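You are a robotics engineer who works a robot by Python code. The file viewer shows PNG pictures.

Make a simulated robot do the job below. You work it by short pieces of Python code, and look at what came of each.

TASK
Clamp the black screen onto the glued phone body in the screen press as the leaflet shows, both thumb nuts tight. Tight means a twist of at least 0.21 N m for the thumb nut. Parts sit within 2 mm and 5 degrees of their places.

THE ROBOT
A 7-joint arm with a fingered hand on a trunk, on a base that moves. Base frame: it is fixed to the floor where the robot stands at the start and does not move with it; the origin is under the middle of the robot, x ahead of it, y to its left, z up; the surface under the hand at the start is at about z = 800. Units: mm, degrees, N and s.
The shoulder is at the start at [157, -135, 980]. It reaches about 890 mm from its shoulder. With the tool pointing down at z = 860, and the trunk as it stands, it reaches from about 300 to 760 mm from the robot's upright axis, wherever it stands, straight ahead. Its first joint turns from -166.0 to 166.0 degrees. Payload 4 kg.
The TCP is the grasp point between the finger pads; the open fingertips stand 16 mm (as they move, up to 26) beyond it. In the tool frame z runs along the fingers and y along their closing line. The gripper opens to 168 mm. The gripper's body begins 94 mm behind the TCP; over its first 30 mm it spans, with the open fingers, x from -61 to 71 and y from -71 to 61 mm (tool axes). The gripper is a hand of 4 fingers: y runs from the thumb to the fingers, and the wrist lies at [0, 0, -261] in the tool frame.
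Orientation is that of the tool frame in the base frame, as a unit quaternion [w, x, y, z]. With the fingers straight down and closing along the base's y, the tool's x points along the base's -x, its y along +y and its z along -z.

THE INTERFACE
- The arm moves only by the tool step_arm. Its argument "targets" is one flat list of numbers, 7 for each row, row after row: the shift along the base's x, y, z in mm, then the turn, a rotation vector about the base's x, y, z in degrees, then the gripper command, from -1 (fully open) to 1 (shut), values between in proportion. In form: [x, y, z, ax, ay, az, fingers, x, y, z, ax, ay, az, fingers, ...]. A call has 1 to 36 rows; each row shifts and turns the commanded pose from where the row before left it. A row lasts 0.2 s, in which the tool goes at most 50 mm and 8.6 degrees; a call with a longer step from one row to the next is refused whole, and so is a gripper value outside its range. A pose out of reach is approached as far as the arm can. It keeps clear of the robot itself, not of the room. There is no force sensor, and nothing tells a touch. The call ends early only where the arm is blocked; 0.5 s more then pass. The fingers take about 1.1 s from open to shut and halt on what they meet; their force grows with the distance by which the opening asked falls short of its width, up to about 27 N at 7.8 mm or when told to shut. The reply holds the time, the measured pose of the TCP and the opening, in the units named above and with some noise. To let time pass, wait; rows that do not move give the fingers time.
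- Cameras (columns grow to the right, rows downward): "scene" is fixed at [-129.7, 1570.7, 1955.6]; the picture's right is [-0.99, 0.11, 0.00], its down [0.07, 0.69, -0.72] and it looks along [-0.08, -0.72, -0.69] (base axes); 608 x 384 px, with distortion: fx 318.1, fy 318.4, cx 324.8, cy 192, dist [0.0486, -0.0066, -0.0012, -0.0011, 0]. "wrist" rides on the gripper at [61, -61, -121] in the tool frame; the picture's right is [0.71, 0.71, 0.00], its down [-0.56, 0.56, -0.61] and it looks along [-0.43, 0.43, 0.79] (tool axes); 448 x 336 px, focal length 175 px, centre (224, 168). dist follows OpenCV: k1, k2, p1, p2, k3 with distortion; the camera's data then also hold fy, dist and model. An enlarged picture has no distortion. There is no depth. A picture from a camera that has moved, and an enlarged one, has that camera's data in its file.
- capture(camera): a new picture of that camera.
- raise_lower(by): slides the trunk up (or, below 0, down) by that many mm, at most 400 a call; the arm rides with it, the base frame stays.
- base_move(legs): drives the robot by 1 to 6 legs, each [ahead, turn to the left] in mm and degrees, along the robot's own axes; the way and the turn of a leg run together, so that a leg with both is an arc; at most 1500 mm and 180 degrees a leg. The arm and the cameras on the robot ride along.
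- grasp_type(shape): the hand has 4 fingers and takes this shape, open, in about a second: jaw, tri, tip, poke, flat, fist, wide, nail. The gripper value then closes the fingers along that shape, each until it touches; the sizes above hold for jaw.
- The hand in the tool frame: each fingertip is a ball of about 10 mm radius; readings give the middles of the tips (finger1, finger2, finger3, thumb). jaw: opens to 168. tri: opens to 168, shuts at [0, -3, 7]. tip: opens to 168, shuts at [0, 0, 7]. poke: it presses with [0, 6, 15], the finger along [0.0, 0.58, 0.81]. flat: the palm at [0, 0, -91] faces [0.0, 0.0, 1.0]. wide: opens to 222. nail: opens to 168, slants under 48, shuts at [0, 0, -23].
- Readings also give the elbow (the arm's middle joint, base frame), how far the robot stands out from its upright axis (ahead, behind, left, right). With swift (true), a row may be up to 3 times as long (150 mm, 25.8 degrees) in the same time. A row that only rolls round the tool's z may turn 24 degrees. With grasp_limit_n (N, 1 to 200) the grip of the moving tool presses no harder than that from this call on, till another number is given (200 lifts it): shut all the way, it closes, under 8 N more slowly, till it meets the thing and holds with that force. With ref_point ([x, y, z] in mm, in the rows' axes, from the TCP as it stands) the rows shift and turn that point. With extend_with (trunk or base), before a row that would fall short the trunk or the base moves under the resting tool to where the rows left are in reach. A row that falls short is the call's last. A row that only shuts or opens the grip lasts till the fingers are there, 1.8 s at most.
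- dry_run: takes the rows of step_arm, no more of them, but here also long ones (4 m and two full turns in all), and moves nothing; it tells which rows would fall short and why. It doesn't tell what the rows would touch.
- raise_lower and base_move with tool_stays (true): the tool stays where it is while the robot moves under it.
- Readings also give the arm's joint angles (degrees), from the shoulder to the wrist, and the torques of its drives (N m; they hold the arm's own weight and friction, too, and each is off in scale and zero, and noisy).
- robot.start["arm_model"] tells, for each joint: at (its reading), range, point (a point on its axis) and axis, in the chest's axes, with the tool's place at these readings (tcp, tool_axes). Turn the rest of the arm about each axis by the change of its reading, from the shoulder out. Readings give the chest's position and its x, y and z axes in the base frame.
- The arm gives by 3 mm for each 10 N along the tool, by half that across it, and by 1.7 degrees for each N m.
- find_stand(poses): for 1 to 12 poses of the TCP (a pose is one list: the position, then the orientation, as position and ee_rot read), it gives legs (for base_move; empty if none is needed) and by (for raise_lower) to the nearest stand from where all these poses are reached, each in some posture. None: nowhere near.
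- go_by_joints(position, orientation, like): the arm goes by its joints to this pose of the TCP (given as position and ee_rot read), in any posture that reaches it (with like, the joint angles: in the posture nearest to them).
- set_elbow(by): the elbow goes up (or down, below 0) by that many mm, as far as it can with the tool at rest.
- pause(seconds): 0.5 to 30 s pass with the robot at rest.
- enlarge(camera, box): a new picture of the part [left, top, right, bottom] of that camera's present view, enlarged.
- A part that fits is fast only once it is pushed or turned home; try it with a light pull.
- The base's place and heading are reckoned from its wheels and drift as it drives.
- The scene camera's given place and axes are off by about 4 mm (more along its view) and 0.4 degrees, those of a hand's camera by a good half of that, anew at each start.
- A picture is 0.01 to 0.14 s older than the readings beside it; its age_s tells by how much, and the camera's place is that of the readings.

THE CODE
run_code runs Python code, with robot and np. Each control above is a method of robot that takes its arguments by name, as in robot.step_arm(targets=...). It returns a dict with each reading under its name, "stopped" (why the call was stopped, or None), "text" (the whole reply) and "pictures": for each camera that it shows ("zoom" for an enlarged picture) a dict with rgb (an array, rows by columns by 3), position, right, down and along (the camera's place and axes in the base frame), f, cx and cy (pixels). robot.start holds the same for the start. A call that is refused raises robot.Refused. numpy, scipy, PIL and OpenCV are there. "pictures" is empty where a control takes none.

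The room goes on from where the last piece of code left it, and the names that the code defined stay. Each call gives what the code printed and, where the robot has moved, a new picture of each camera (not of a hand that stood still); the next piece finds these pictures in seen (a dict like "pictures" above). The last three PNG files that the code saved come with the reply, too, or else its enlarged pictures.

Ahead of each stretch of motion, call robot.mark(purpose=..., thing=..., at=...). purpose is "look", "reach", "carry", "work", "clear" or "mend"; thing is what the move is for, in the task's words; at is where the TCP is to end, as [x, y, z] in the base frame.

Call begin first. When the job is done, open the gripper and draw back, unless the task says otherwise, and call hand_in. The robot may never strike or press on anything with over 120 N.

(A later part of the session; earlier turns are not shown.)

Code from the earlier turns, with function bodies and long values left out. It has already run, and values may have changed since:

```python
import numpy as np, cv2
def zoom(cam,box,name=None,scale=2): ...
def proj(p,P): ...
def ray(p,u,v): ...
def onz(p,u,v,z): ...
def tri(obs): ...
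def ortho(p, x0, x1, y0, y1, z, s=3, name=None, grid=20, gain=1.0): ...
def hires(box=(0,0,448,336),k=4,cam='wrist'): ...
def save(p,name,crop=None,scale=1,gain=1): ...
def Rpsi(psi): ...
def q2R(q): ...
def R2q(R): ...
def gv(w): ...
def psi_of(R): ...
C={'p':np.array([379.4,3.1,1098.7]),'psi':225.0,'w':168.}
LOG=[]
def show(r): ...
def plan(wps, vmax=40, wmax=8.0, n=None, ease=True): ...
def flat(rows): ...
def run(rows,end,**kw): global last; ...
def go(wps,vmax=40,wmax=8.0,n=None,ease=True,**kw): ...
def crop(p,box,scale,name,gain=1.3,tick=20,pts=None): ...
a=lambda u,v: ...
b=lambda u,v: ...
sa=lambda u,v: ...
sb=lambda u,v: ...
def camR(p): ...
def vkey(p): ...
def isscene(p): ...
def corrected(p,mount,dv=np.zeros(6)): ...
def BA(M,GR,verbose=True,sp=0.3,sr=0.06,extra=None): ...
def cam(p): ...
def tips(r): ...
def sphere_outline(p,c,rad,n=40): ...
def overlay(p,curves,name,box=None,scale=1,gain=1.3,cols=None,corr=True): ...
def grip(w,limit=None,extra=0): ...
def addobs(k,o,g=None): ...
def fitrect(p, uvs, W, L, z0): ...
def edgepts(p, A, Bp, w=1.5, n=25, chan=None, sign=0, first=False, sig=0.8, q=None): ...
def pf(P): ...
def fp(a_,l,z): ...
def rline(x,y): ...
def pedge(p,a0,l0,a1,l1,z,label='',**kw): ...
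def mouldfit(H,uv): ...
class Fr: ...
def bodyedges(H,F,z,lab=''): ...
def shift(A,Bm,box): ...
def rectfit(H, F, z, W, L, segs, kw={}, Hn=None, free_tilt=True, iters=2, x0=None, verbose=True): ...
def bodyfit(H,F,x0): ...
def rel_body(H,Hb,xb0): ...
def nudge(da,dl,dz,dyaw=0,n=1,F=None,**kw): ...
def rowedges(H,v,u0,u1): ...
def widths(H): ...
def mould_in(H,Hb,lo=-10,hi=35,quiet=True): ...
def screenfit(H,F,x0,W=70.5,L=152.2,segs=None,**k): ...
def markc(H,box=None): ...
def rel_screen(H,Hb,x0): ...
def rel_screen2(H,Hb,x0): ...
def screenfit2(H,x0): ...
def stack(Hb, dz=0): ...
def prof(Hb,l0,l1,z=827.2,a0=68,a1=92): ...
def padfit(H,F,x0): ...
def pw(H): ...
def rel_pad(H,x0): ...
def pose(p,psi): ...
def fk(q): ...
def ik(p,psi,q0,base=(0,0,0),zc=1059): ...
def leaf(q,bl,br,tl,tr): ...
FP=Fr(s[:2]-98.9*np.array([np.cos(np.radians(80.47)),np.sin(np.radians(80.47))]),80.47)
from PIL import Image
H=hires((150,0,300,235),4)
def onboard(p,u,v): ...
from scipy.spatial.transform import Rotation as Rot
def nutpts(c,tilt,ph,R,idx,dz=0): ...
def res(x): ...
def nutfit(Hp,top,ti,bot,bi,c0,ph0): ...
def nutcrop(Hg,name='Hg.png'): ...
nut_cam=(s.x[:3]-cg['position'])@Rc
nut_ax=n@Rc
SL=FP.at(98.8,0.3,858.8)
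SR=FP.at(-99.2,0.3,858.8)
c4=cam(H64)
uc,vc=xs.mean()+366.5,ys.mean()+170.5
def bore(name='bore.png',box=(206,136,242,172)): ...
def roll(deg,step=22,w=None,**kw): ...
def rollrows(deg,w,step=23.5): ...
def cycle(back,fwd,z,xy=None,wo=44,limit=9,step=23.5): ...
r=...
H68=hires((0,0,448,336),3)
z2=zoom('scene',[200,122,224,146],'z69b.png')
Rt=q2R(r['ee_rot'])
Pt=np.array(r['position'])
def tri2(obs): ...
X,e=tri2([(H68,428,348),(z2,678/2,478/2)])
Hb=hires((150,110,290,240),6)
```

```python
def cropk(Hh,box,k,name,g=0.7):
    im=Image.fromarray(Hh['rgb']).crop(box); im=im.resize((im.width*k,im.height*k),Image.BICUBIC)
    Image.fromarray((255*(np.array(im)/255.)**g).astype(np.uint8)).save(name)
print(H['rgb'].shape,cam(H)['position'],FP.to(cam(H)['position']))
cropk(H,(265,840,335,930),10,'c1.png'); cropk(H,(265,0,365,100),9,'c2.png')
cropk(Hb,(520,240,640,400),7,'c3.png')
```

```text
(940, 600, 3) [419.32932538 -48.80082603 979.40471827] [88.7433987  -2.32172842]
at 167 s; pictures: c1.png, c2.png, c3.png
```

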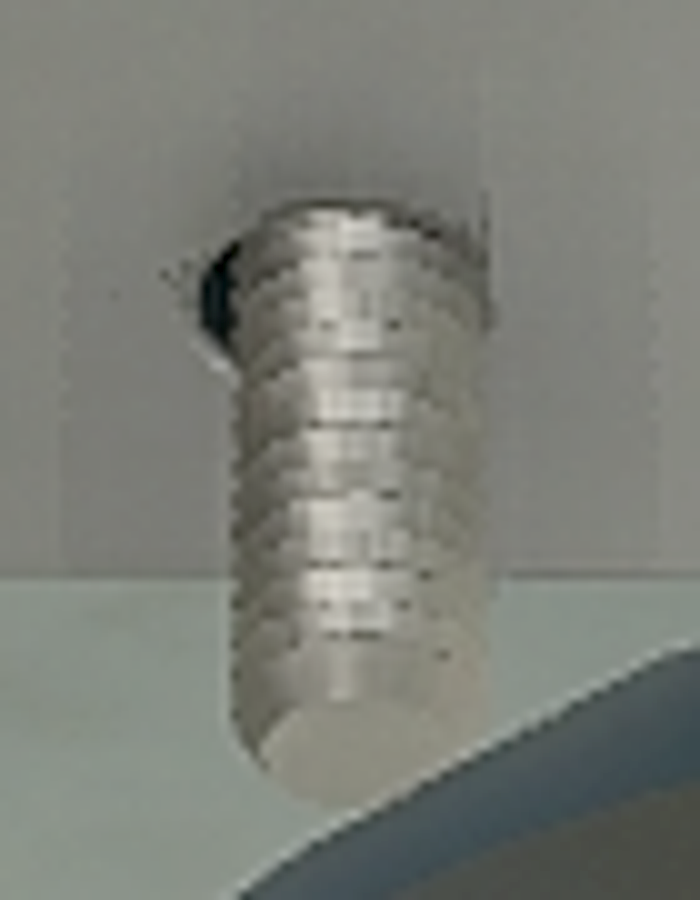

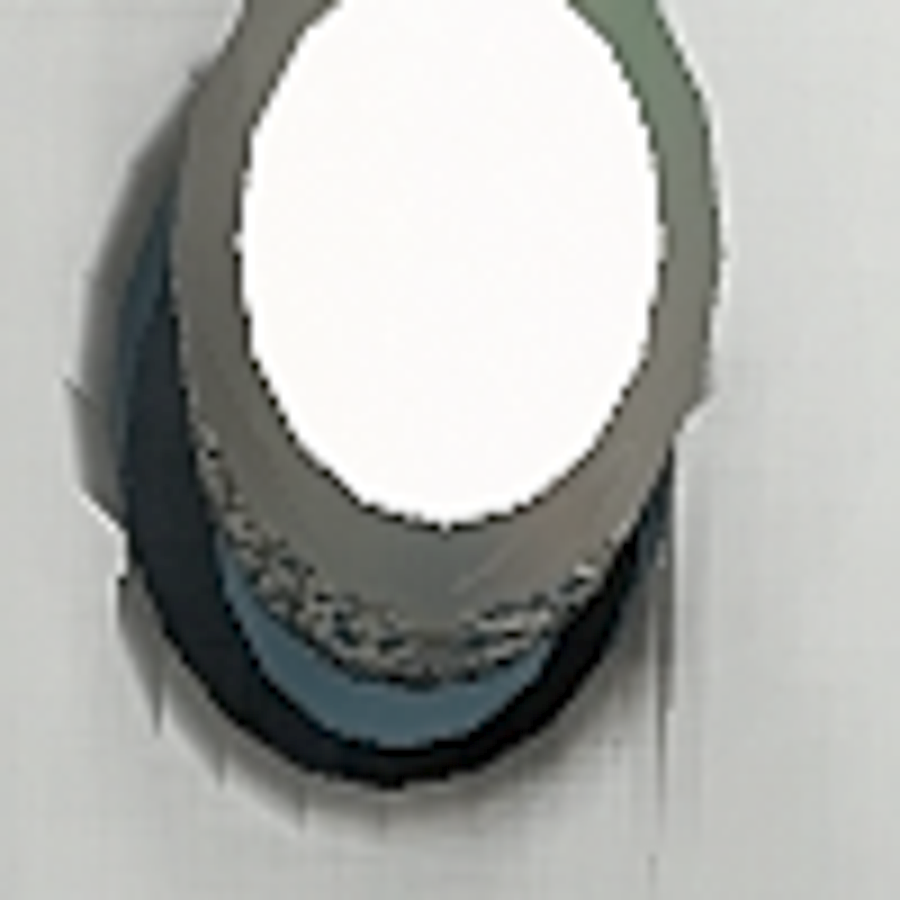

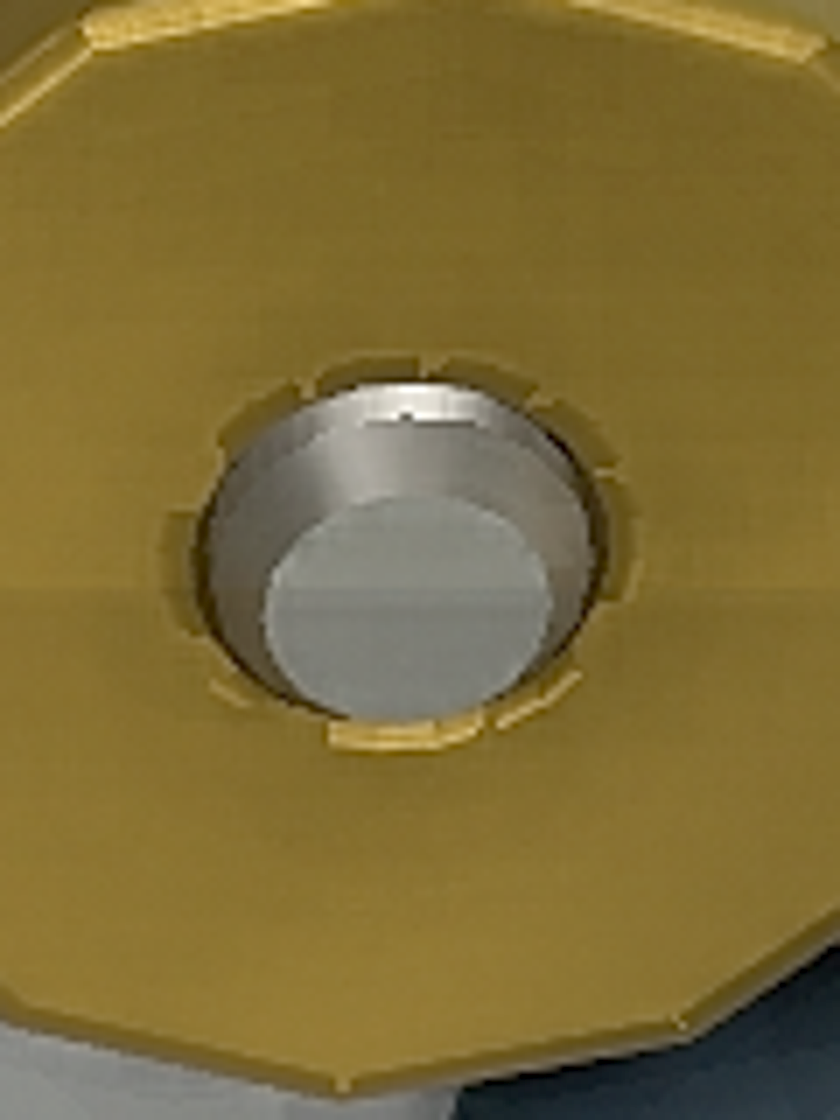

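```python
cH=cam(H)
def z_at(c,u,v,xy):
    o,d=ray(c,u,v); t=((np.array(xy)-o[:2])@d[:2])/(d[:2]@d[:2]); return o[2]+t*d[2]
T=onz(cH,265+35.3,840+75.5,858.8); print('right stud top',FP.to(T))
TL=onz(cH,265+450/9,232/9,858.8); print('left stud top',FP.to(TL))
for z in (840,841,842,843):
    print(z,'far hole near rim',np.round(FP.to(onz(cH,265+34.5,840+20.0,z)),2),'left edge',np.round(FP.to(onz(cH,265+19.8,840+29.8,z)),2),'right',np.round(FP.to(onz(cH,265+49.3,840+30.5,z)),2),'near hole rim',np.round(FP.to(onz(cH,265+395/9,787/9,z)),2), 'bar end',np.round(FP.to(onz(cH,265+10,840+57.8,z)),2))
near=T[:2]+4*FP.u
for v in (63.7,60.5,49.5,42.5,35.7,25.7,20.5): print(v,round(z_at(cH,265+35.3,840+v,near),2))
cb=cam(Hb)
St=onz(cb,520+408/7,240+611/7,858.8); print('stud',St)
print('nut top',z_at(cb,520+402/7,240+556/7,St[:2]))
# triangulate bar features between opposite views, each tied to the stud's tip
S4=onz(c4,uc,vc,858.8)
for z in (839,840,841,842,843):
    e1=[FP.to(onz(c4,u/1.5,v/1.5,z))-FP.to(S4) for u,v in((385,110),(497,0))]
    e2=[FP.to(onz(cb,u/1.5,v/1.5,z))-FP.to(St) for u,v in((1050,507),(700,785))]
    print(z,np.round(e1,2).tolist(),np.round(e2,2).tolist())
```

```text
right stud top [-97.43109312   0.10346472]
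left stud top [98.82966954 -0.1189208 ]
840 far hole near rim [-95.73  -0.1 ] left edge [-100.84   -4.8 ] right [-101.13    4.74] near hole rim [93.44 -0.55] bar end [-116.18   -8.14]
841 far hole near rim [-94.4   -0.12] left edge [-99.48  -4.78] right [-99.76   4.69] near hole rim [93.41 -0.56] bar end [-114.71   -8.1 ]
842 far hole near rim [-93.08  -0.13] left edge [-98.12  -4.76] right [-98.4    4.64] near hole rim [93.38 -0.57] bar end [-113.24   -8.06]
843 far hole near rim [-91.76  -0.15] left edge [-96.76  -4.75] right [-97.04   4.59] near hole rim [93.34 -0.58] bar end [-111.77   -8.02]
63.7 857.45
60.5 856.36
49.5 852.54
42.5 850.05
35.7 847.59
25.7 843.89
20.5 841.92
stud [423.62044347 -38.2318734  858.8       ]
nut top 856.8465422451925
839 [[7.42, 27.02], [-11.95, 26.27]] [[2.98, 28.45], [-57.24, 28.95]]
840 [[7.06, 27.19], [-12.21, 26.44]] [[3.35, 27.75], [-56.44, 28.25]]
841 [[6.71, 27.36], [-12.46, 26.62]] [[3.73, 27.05], [-55.65, 27.55]]
842 [[6.36, 27.53], [-12.71, 26.79]] [[4.1, 26.36], [-54.85, 26.85]]
843 [[6.0, 27.7], [-12.96, 26.97]] [[4.48, 25.66], [-54.06, 26.15]]
at 167 s; pictures: none, as the robot has not moved
```

```python
zs2=zoom('scene',[198,128,218,146],'zs2.png')
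def cmdpose():
    T=[]
    for k in range(10):
        o=k/10
        d=robot.dry_run(targets=[o,o,o,0,0,0,gv(44)])
        T.append(np.array(d['fingertips at the last pose, as now bent (base frame)'])-o)
    return np.mean(T,0)
T=cmdpose(); print(np.round(T,2)); print(np.round(tips(r),2))
tt=np.array(r['fingertips'])
Rr,_=Rot.align_vectors(T-T.mean(0),tt-tt.mean(0)); Rcmd=Rr.as_matrix(); Pcmd=T.mean(0)-Rcmd@tt.mean(0)
print(Pcmd,psi_of(Rcmd),Rcmd[:,2],np.round(tt@Rcmd.T+Pcmd-T,2))
```

```text
[[406.25  -9.95 852.15]
 [440.85 -52.65 847.85]
 [390.85 -72.05 852.75]
 [366.25 -33.95 852.75]]
[[411.14  -9.37 854.15]
 [445.06 -52.34 850.87]
 [394.94 -71.29 854.34]
 [370.15 -33.13 854.5 ]]
[398.75555041 -41.92481689 858.55351264] 121.26174681419378 [-0.04235145 -0.00045351 -0.99910267] [[ 0.35  0.01 -0.25]
 [-0.02  0.04  0.22]
 [ 0.1   0.05 -0.26]
 [-0.42 -0.11  0.29]]
at 167 s; pictures: scene, wrist, zs2.png
```

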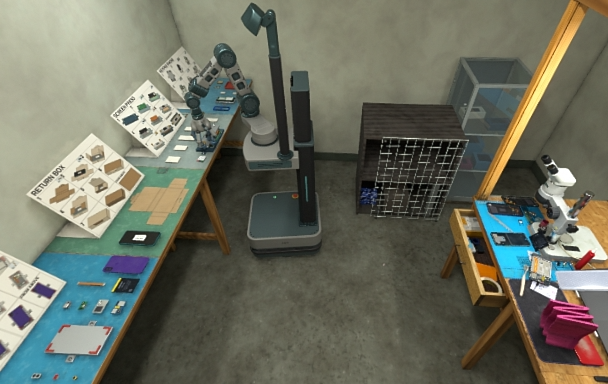

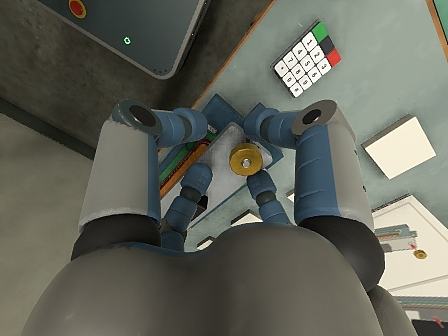

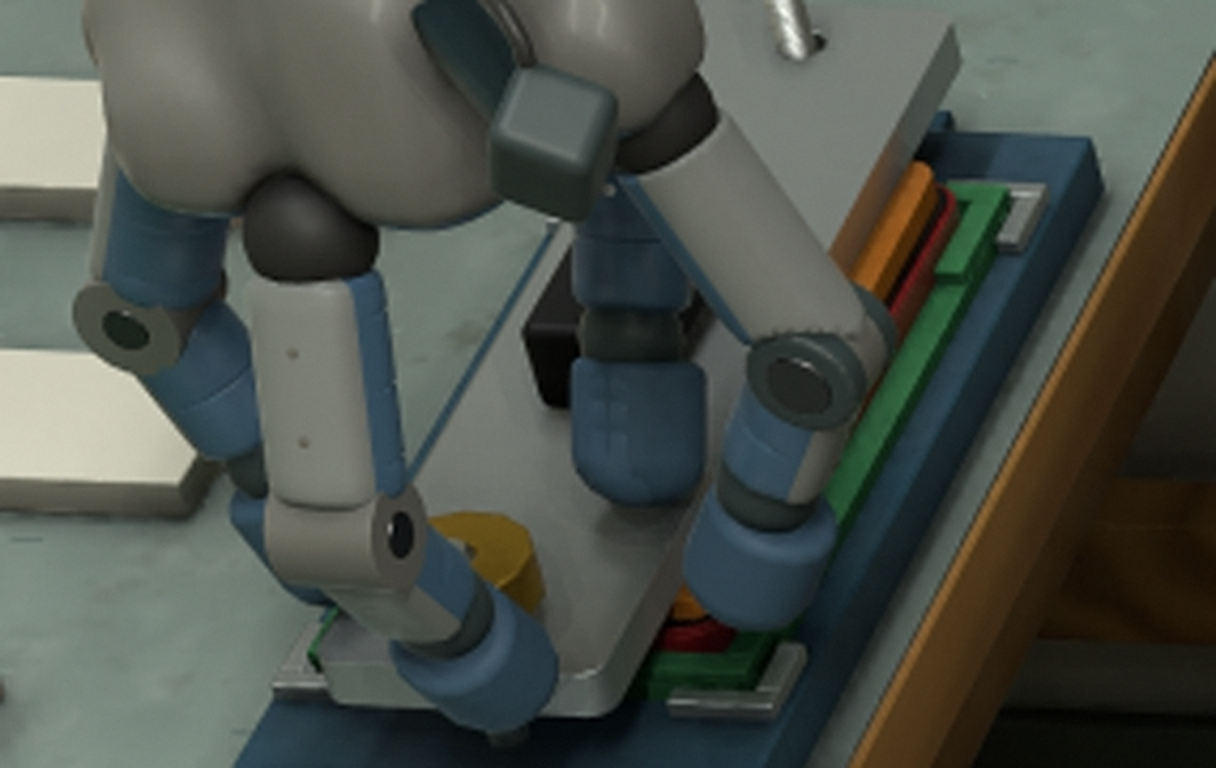

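```python
C['p']=np.array([398.8,-41.9,858.6]); C['psi']=121.2; C['w']=44.
robot.mark(purpose='mend',thing='thumb nut',at=[422,-39,890])
rows,end=plan([([412,-40.5,863],121.2,46),([421,-39.3,872],121.2,48),([423,-40,890],122,48)],n=5)
rows[0][4]=-0.7; rows[1][4]=-0.7; rows[2][4]=-0.7
r=run(rows,end)
zs2=zoom('scene',[198,128,218,146],'zs2.png')
H70=hires((150,60,300,230),5); Image.fromarray((255*(H70['rgb']/255.)**0.8).astype(np.uint8)).save('H70.png')
```

```text
t 168.5 pos [423.4, -39.8, 890.6] psi 121.77 zaxis [-0.0003 -0.0028 -1.    ] w 48.5 stopped None
  tips [[33.0, 0.3, 6.3], [-0.2, 33.3, 7.1], [-32.7, 0.1, 5.0], [-0.1, -33.6, 6.9]] 
  q [58.9, -80.0, 5.4, 126.8, 0.3, 47.8, 32.6] tau [-0.34, 0.59, -9.45, -5.87, 0.0, 0.1, -0.02] chest [1.8, 6.9, 1058.8]
  cmd [423. -40. 890.] 122.0 48.0 rows 5
at 168 s; pictures: scene, wrist, zs2.png, H70.png
```

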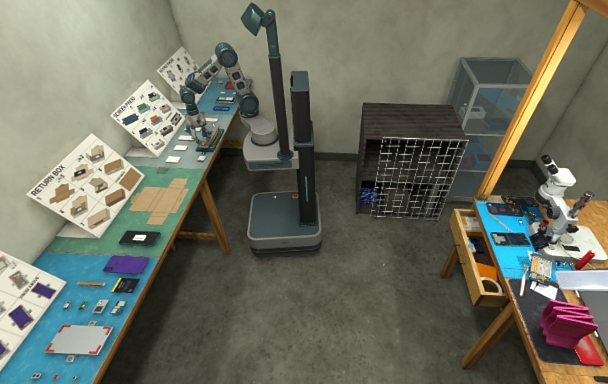

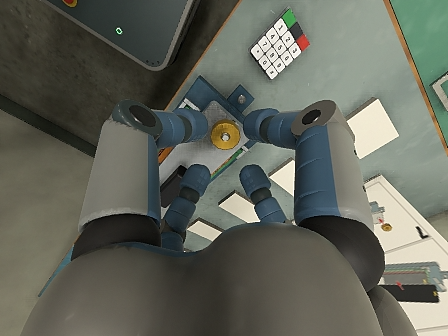

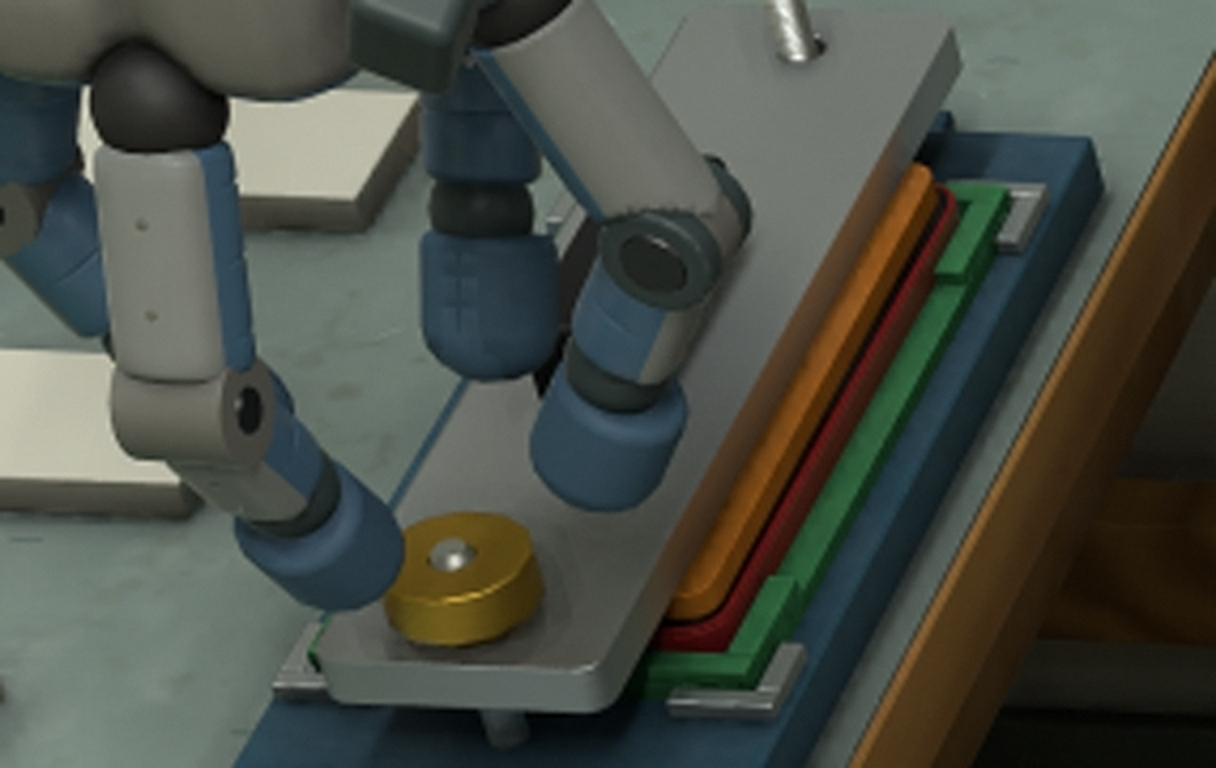

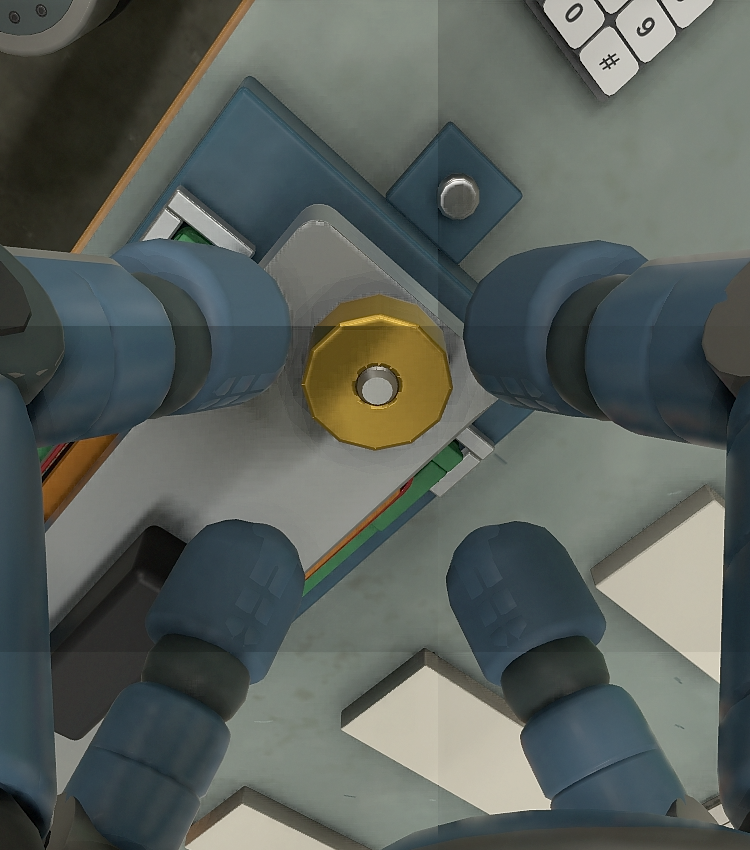

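```python
robot.mark(purpose='reach',thing='thumb nut',at=[509.5,-453.8,819.0])
FB=Fr((509.5,-453.8),80.5)
rows,end=plan([([440,-110,908],140,50),([490,-340,900],185,52),([509.5,-453.8,852],205,52)],vmax=42,wmax=8)
print(len(rows)); 
r=run(rows,end)
H71=hires((0,0,448,336),3); Image.fromarray(H71['rgb']).save('H71.png')
Hn=hires((190,100,260,175),6); 
FB.ortho(Hn,-30,30,-30,30,815,15,'o1.png',grid=5)
print('tcp',FB.to(np.array(r['position'])),'tips',np.round(FB.to(tips(r)),1),'cam',FB.to(cam(Hn)['position']))
```

```text
13
t 171.5 pos [508.9, -453.0, 852.1] psi -154.81 zaxis [-0.002   0.0003 -1.    ] w 51.6 stopped None
  tips [[34.8, 0.2, 6.2], [0.2, 35.0, 7.5], [-34.6, -0.1, 6.3], [0.3, -34.5, 6.4]] 
  q [70.4, -34.8, 49.7, 65.9, 0.2, 64.5, -107.4] tau [0.2, -0.15, -18.63, -6.36, 0.1, -0.08, 0.06] chest [1.4, 6.0, 1062.0]
  cmd [ 509.5 -453.8  852. ] 205.0 52.0 rows 13
tcp [ 0.68999992 -0.72380945] tips [[  7.1 -34.9]
 [ 35.2   5.3]
 [ -5.6  33.3]
 [-33.2  -7.2]] cam [-47.10325006 -69.00608297]
at 171 s; pictures: scene, wrist, H71.png, o1.png
```

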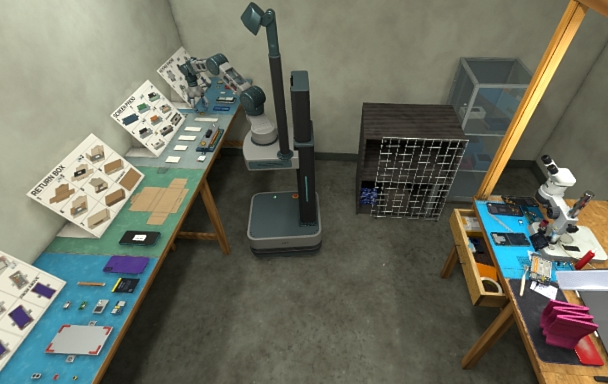

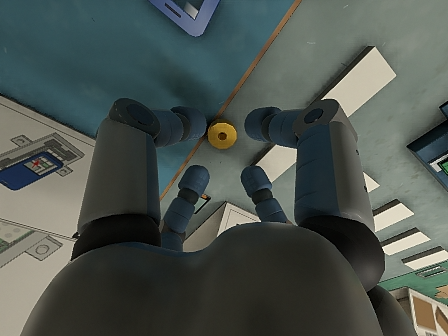

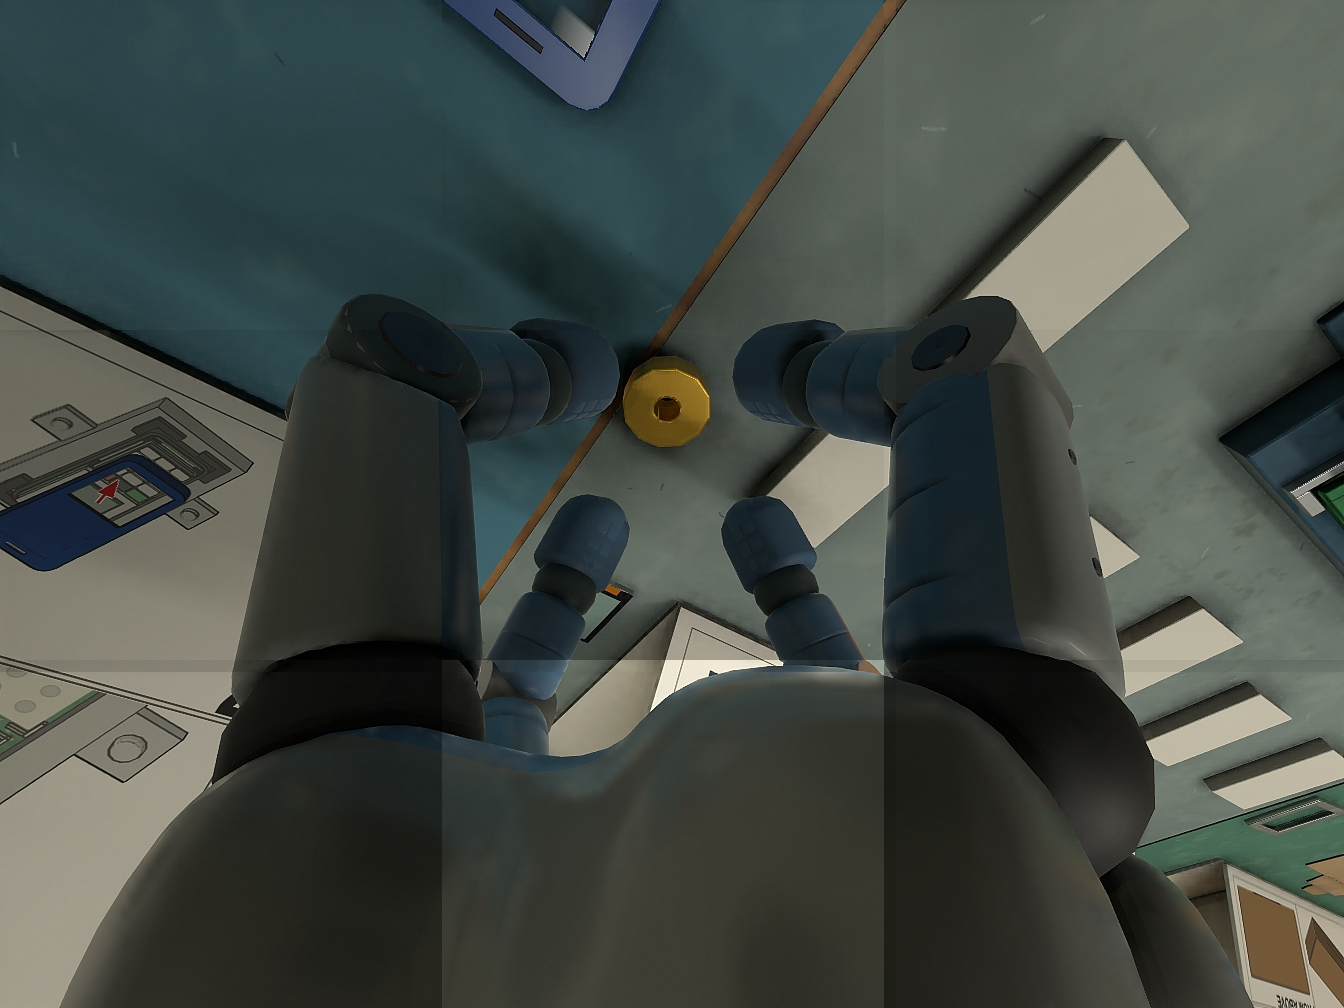

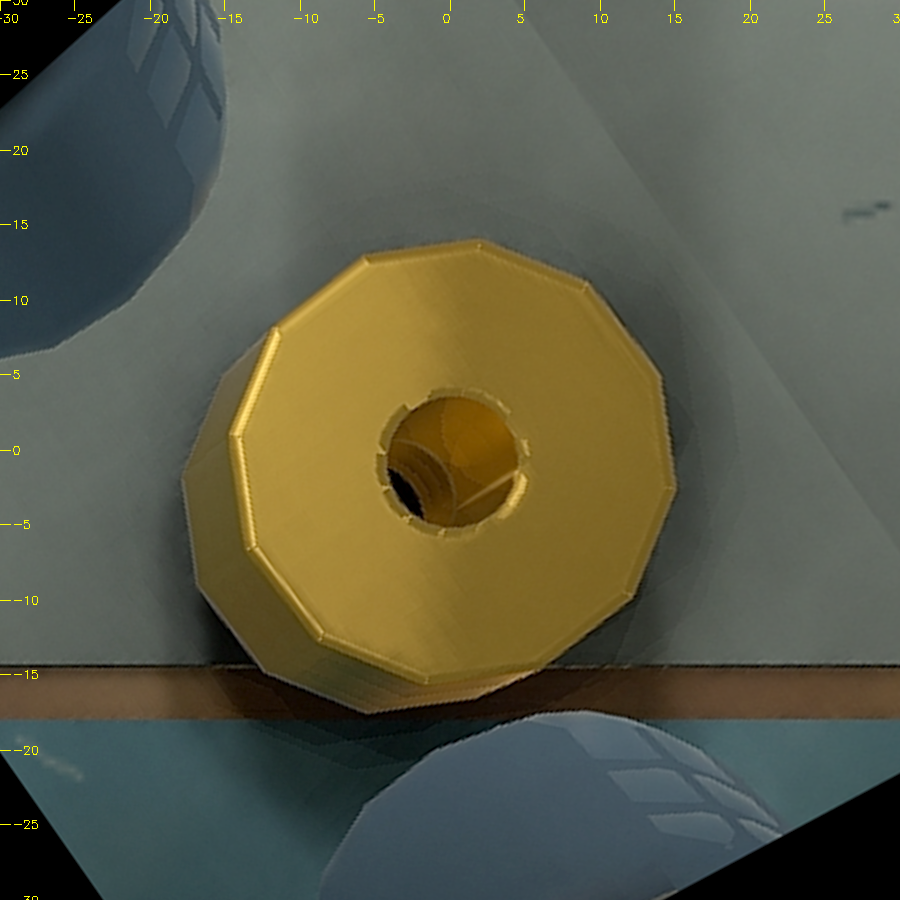

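```python
r=go([(FB.at(-1.3,0.5,832),220,48),(FB.at(-1.3,0.5,819.3),223.5,44)],n=5)
rows=[[0,0,0,0,0,0,gv(w)] for w in (38,32,0)]
r=run(rows,np.r_[C['p'],C['psi'],0],grasp_limit_n=9)
Hg=hires((190,125,260,200),6); nutcrop(Hg)
```

```text
t 173.0 pos [509.0, -454.8, 819.6] psi -136.72 zaxis [ 0.004  -0.0001 -1.    ] w 44.0 stopped None
  tips [[31.8, -0.6, 6.7], [0.0, 30.2, 5.8], [-31.8, 0.0, 6.9], [0.2, -32.7, 6.6]] 
  q [73.0, -37.7, 54.0, 64.6, -0.2, 61.2, -124.8] tau [-0.16, -0.3, -19.19, -6.34, -0.05, -0.05, 0.06] chest [0.4, 7.6, 1061.2]
  cmd [ 509.78 -455.16  819.3 ] 223.5 44.0 rows 5
t 174.7 pos [509.1, -454.6, 819.5] psi -136.83 zaxis [ 0.004  -0.0001 -1.    ] w 33.3 stopped None
  tips [[21.6, -0.2, 4.6], [-0.1, 20.8, 4.0], [-20.7, 0.1, 5.0], [-0.3, -21.9, 5.6]] 
  q [73.0, -37.8, 53.9, 64.7, -0.3, 61.2, -124.7] tau [-0.1, 0.27, -19.2, -6.59, 0.03, -0.04, 0.02] chest [0.5, 7.6, 1061.2]
  cmd [ 509.78 -455.16  819.3 ] 223.5 0.0 rows 3
at 175 s; pictures: scene, wrist, Hg.png
```

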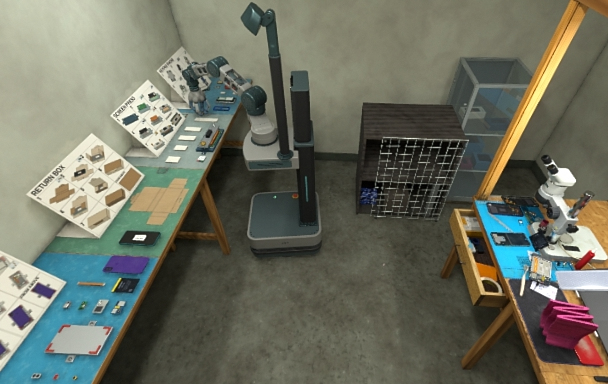

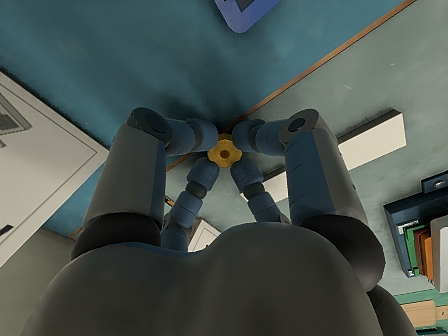

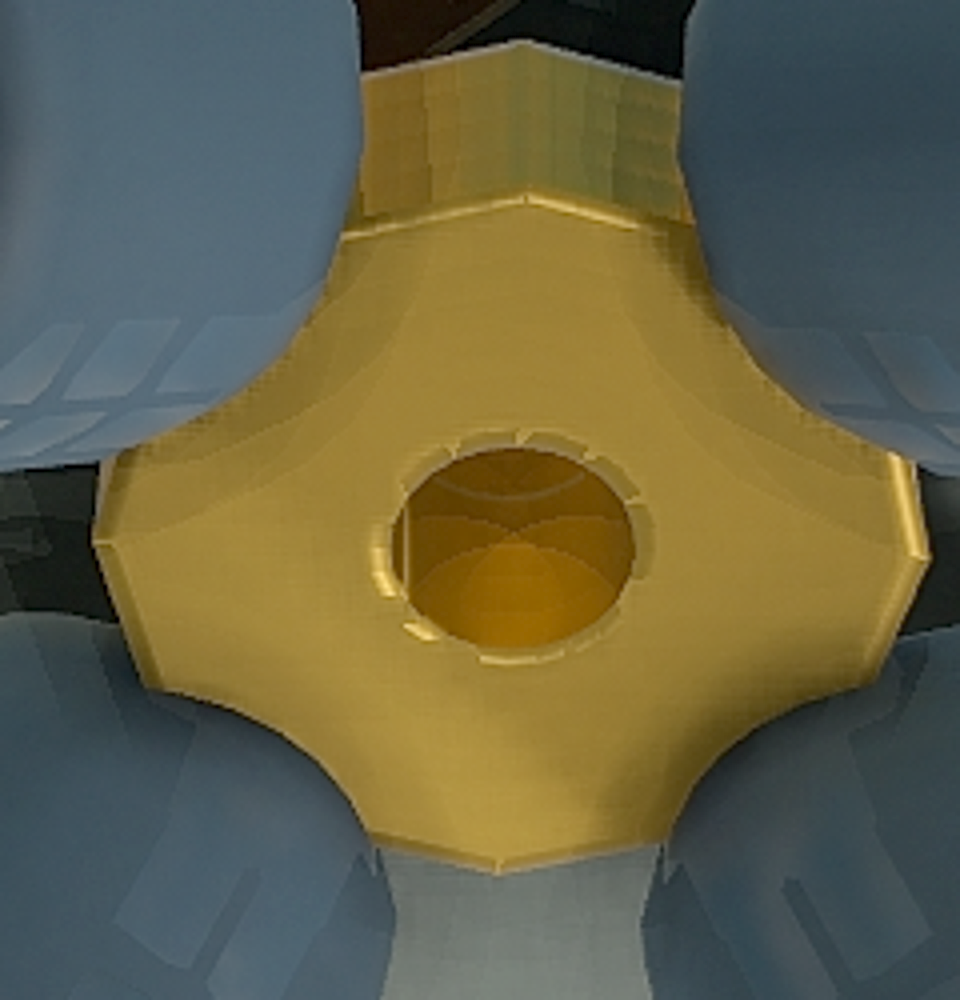

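```python
s=nutfit(Hg,np.array([(527,192),(932,559),(497,877),(92,542)])/4+[80,40],[0,3,6,9],np.array([(527,39)])/4+[80,40],[0],[509,-454,817],223)
print(np.round(s.x,2),np.round(s.fun,2))
n=Rot.from_rotvec(np.radians([s.x[4],s.x[5],0])).as_matrix()[:,2]
cg=cam(Hg); Rc=np.stack([cg['right'],cg['down'],cg['along']],1)
nutB_cam=(s.x[:3]-cg['position'])@Rc; nutB_ax=n@Rc; print('in cam',nutB_cam,nutB_ax,'A was',nut_cam,nut_ax)
Rt=q2R(r['ee_rot']); print('in tool',(s.x[:3]-np.array(r['position']))@Rt, np.degrees(n@Rt))
tilt=np.degrees(np.hypot(*(n@Rt)[:2])); print(tilt)
if tilt<2.5:
    robot.mark(purpose='carry',thing='thumb nut',at=[390.3,-234.4,866.0])
    r=go([([506,-450,850],224,0),([470,-385,898],240,0),([390.3,-234.4,910],268,0)],vmax=36)
    H73=hires((160,100,290,200),6); Image.fromarray(H73['rgb']).resize((1170,900),Image.LANCZOS).save('H73.png')
```

```text
[ 509.71 -455.45  815.09  221.65   -2.04    1.37] [ 0.38 -0.9   0.1   0.93  0.39 -0.92 -0.37  0.37 -0.48  0.52]
in cam [  0.58840237 -11.33329692 149.44039284] [ 0.00638585  0.64918109 -0.76060708] A was [ -0.14475479 -10.59017615 149.17791684] [-0.01058509  0.60401792 -0.79690044]
in tool [-0.62114031 -0.82700633  4.409415  ] [ -1.52926762   2.08948934 -57.23724072]
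2.5893290927597574
at 175 s; pictures: none, as the robot has not moved
```

```python
robot.mark(purpose='carry',thing='thumb nut',at=[390.3,-234.4,866.0])
r=go([([506,-450,850],224,0),([470,-385,898],240,0),([390.3,-234.4,911],268,0)],vmax=36)
H73=hires((160,100,290,200),6); Image.fromarray(H73['rgb']).resize((1170,900),Image.LANCZOS).save('H73.png')
print(r["joints allow a turn about the tool's z of"])
```

```text
t 177.2 pos [390.9, -233.4, 909.9] psi -92.29 zaxis [ 0.0015 -0.0037 -1.    ] w 33.0 stopped None
  tips [[21.6, -0.2, 4.6], [-0.1, 20.8, 4.0], [-20.7, 0.1, 5.0], [-0.3, -21.9, 5.6]] 
  q [90.8, -80.0, 12.1, 113.9, 0.2, 53.8, -145.2] tau [-0.3, 0.76, -11.48, -6.51, -0.05, -0.01, 0.07] chest [0.3, 7.6, 1061.5]
  cmd [ 390.3 -234.4  911. ] 268.0 0.0 rows 10
[320.0, -20.0]
at 177 s; pictures: scene, wrist, H73.png
```

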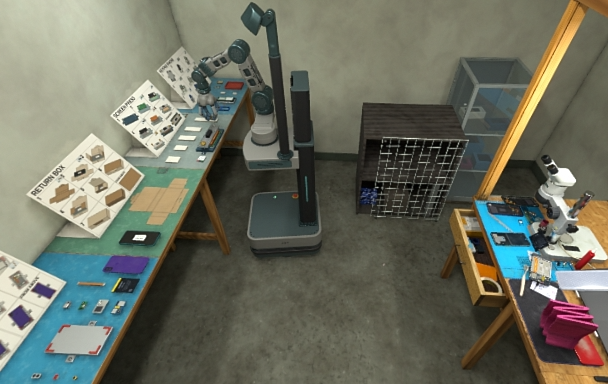

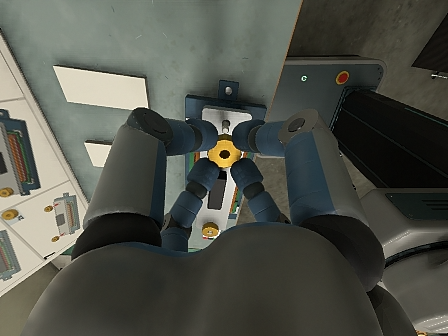

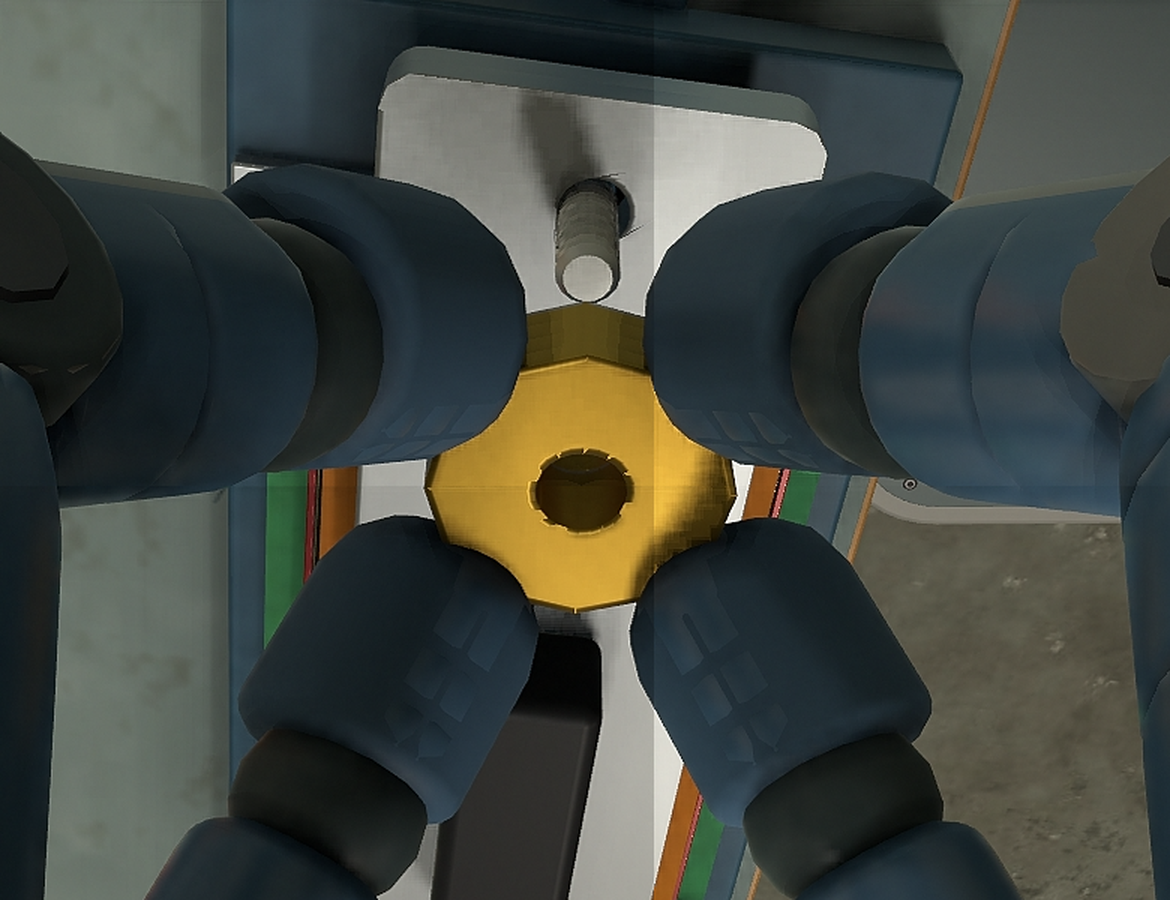

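```python
c7=cam(H73)
s=nutfit(H73,np.array([(587.5,355),(738,496),(576,613),(425,487.5)])/1.5,[0,3,6,9],np.array([(587,301)])/1.5,[0],[391,-234,906],266)
print(np.round(s.x,2),np.round(s.fun,2))
n=Rot.from_rotvec(np.radians([s.x[4],s.x[5],0])).as_matrix()[:,2]
Rc=np.stack([c7['right'],c7['down'],c7['along']],1)
print('in cam',(s.x[:3]-c7['position'])@Rc,n@Rc,'before',nutB_cam,nutB_ax)
Nc=c7['position']+Rc@nutB_cam; print('nut bottom by earlier fit',Nc-14.1*(Rc@nutB_ax))
for z in (857.8,858.8,859.8): print('stud',z,onz(c7,587.5/1.5,278/1.5,z))
print('nut bottom',s.x[:3]-14.1*n, 'lean',np.degrees(n[:2]), 'cam',c7['position'])
cropk(H73,(340,110,440,220),9,'c1.png',1.0)
```

```text
[ 390.93 -234.91  905.14  266.11   -1.8    -0.18] [ 0.13 -0.19  0.02  0.08  0.18 -0.23 -0.32  0.04 -0.01  0.3 ]
in cam [  0.53657613 -11.46668255 150.48616983] [ 0.00099917  0.63702295 -0.77084419] before [  0.58840237 -11.33329692 149.44039284] [ 0.00638585  0.64918109 -0.76060708]
nut bottom by earlier fit [ 390.97353707 -236.11312496  891.9650244 ]
stud 857.8 [ 390.27114838 -234.16343426  857.8       ]
stud 858.8 [ 390.25952677 -234.647205    858.8       ]
stud 859.8 [ 390.24790515 -235.13097574  859.8       ]
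nut bottom [ 390.97804457 -235.35363763  891.04765091] lean [-0.17615523  1.79506252] cam [ 388.25708203 -318.00257966 1031.10346427]
at 177 s; pictures: c1.png
```

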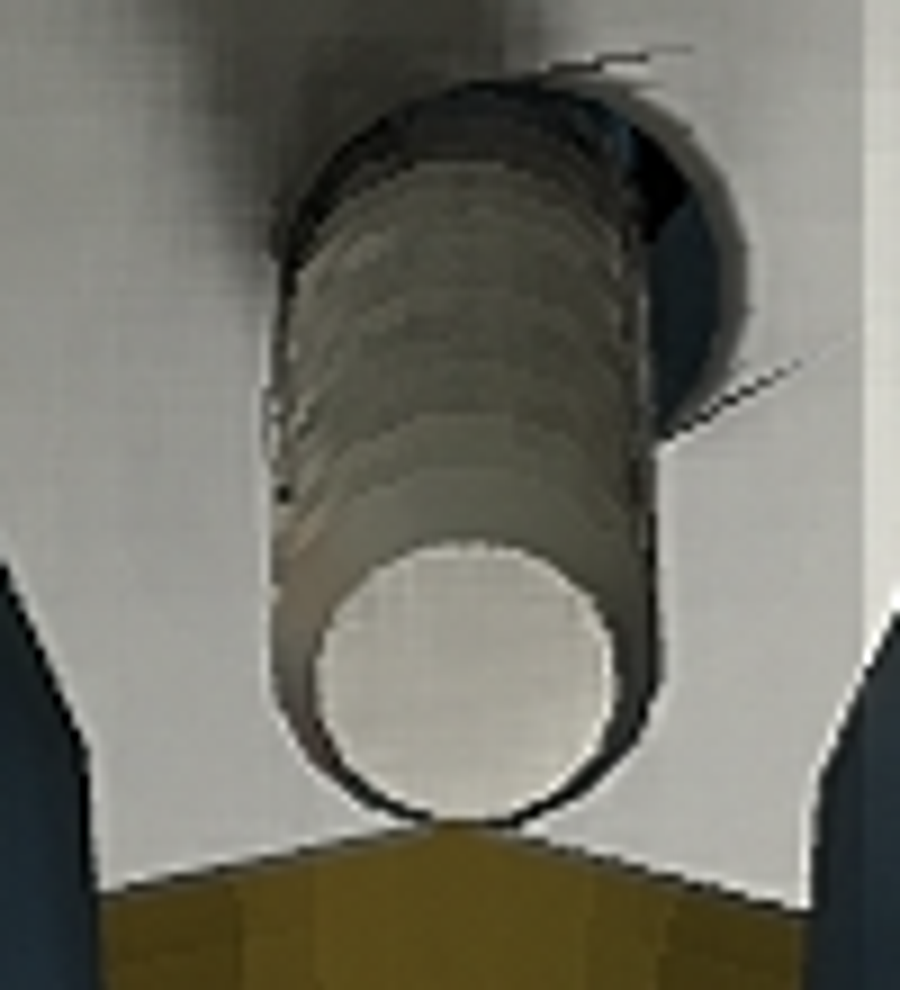

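```python
P1=C['p'][:2]+[-0.7,0.9]
r=go([(np.r_[P1,883],268,0),(np.r_[P1,874],268,0)],n=6)
t0=r['joint torques'][2]; print('z err',r['position'][2]-874)
if t0<-10.6:
    robot.mark(purpose='work',thing='thumb nut',at=[390.0,-234.0,861.0])
    r=go([(np.r_[P1,863],268,0)],n=4)
p=bore()
zs2=zoom('scene',[203,116,223,134],'zs2.png')
```

```text
t 178.8 pos [389.9, -232.9, 873.6] psi -92.29 zaxis [ 0.  0. -1.] w 32.3 stopped None
  tips [[21.6, -0.2, 4.6], [0.4, 19.9, 4.0], [-20.7, 0.1, 5.0], [-0.3, -21.9, 5.6]] 
  q [90.7, -79.9, 16.2, 116.6, 0.0, 47.1, -145.0] tau [0.23, 0.03, -12.28, -5.65, 0.06, -0.05, 0.02] chest [0.4, 7.7, 1061.5]
  cmd [ 389.6 -233.5  874. ] 268.0 0.0 rows 6
z err -0.39999999999997726
t 180.1 pos [390.3, -232.7, 864.4] psi -92.29 zaxis [ 0.0007 -0.0019 -1.    ] w 32.2 stopped None
  tips [[21.6, -0.2, 4.6], [0.4, 19.9, 4.0], [-21.1, -0.2, 4.2], [-0.3, -21.9, 5.6]] 
  q [90.6, -79.8, 17.4, 117.2, 0.0, 45.3, -145.0] tau [-0.17, 0.34, -10.61, -4.75, 0.12, -0.23, 0.02] chest [0.1, 7.8, 1061.6]
  cmd [ 389.6 -233.5  863. ] 268.0 0.0 rows 4
at 180 s; pictures: scene, wrist, bore.png, zs2.png
```

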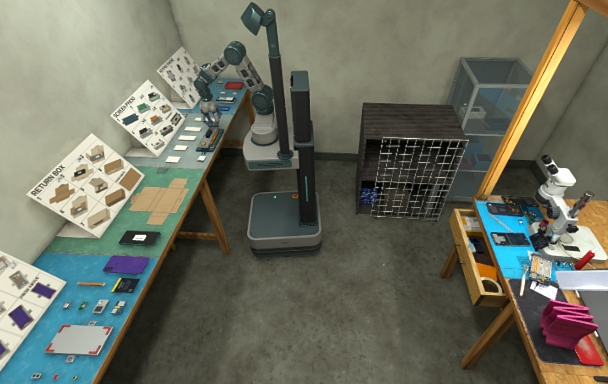

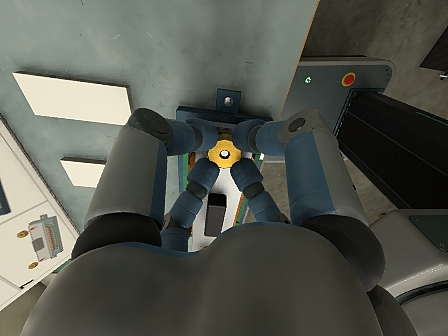

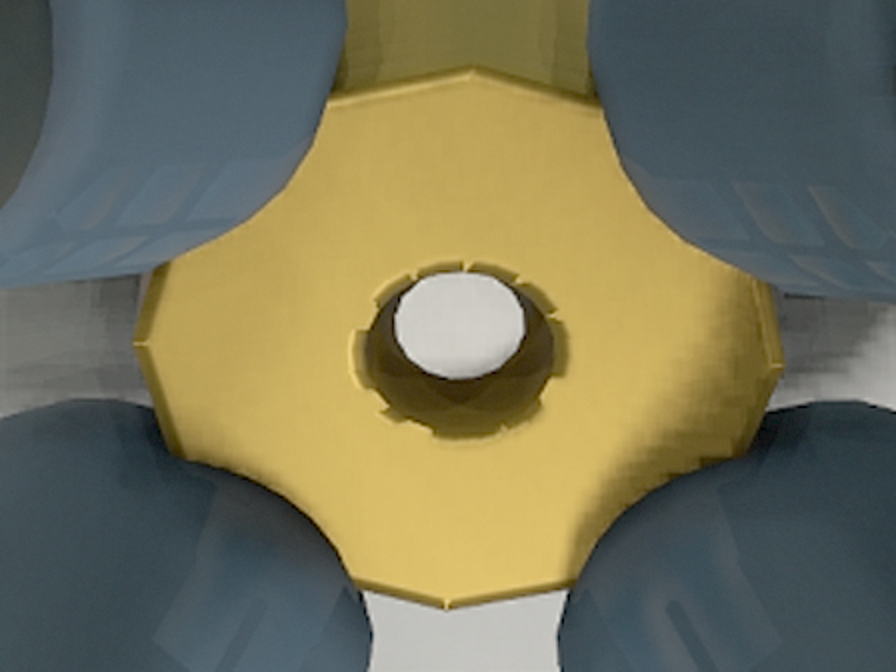

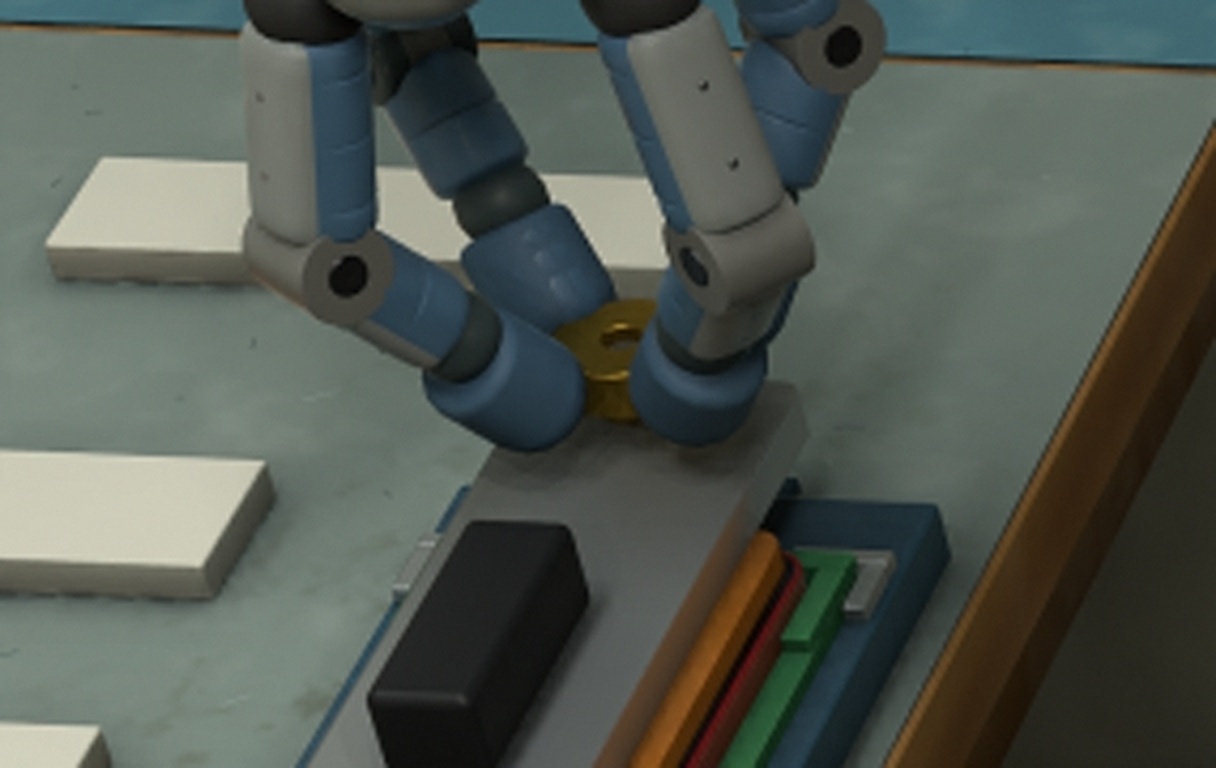

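```python
def cycle2(back,fwd,zg,zup=865.5,wo=43,limit=9,step=20,xy=None):
    z0=C['p'][2]; zup=max(zup,zg)
    d=(np.array(xy)-C['p'][:2]) if xy is not None else np.zeros(2)
    rows=[[0,0,0,0,0,0,gv(wo)],[d[0],d[1],zup-z0,0,0,6,gv(wo)]]+rollrows(back-12,wo,22)+[[0,0,zg-zup,0,0,6,gv(wo)],[0,0,0,0,0,0,gv(0)]]
    if fwd: rows+=rollrows(-fwd,0,step)
    assert len(rows)<=36,len(rows)
    return run(rows,np.r_[C['p'][:2]+d,zg,C['psi']+back-fwd,0],grasp_limit_n=limit)
r=roll(-300,step=20)
p=bore('bore1.png')
if not r['stopped']:
    r=cycle2(305,305,863.3,xy=(390.0,-234.0))
    p=bore('bore2.png')
zs2=zoom('scene',[203,116,223,134],'zs2.png')
```

```text
t 183.8 pos [388.5, -234.1, 863.4] psi -32.50 zaxis [ 0.0028  0.0003 -1.    ] w 32.0 stopped None
  tips [[21.6, -0.2, 4.6], [0.4, 19.9, 4.0], [-21.5, 0.1, 4.7], [-0.3, -21.9, 5.6]] 
  q [77.2, -64.0, 10.9, 126.5, -0.1, 42.5, 152.9] tau [-0.43, 0.15, -9.65, -4.52, -0.2, -0.23, 0.08] chest [0.3, 7.7, 1061.0]
  cmd [ 389.6 -233.5  863. ] -32.0 0.0 rows 16
t 193.8 pos [389.9, -234.6, 860.9] psi -32.25 zaxis [-0.0006  0.0056 -1.    ] w 24.0 stopped None
  tips [[21.3, -0.3, 5.8], [0.0, 21.2, 6.5], [-22.3, 0.1, 6.7], [-0.3, -21.4, 7.0]] 
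  q [76.2, -62.4, 10.6, 127.1, -0.5, 42.2, 152.4] tau [0.63, -0.05, -11.62, -5.57, 0.1, 0.35, -0.01] chest [1.6, 6.8, 1059.6]
  cmd [ 390.  -234.   863.3] -32.0 0.0 rows 36
at 194 s; pictures: scene, wrist, bore1.png, bore2.png, zs2.png
```

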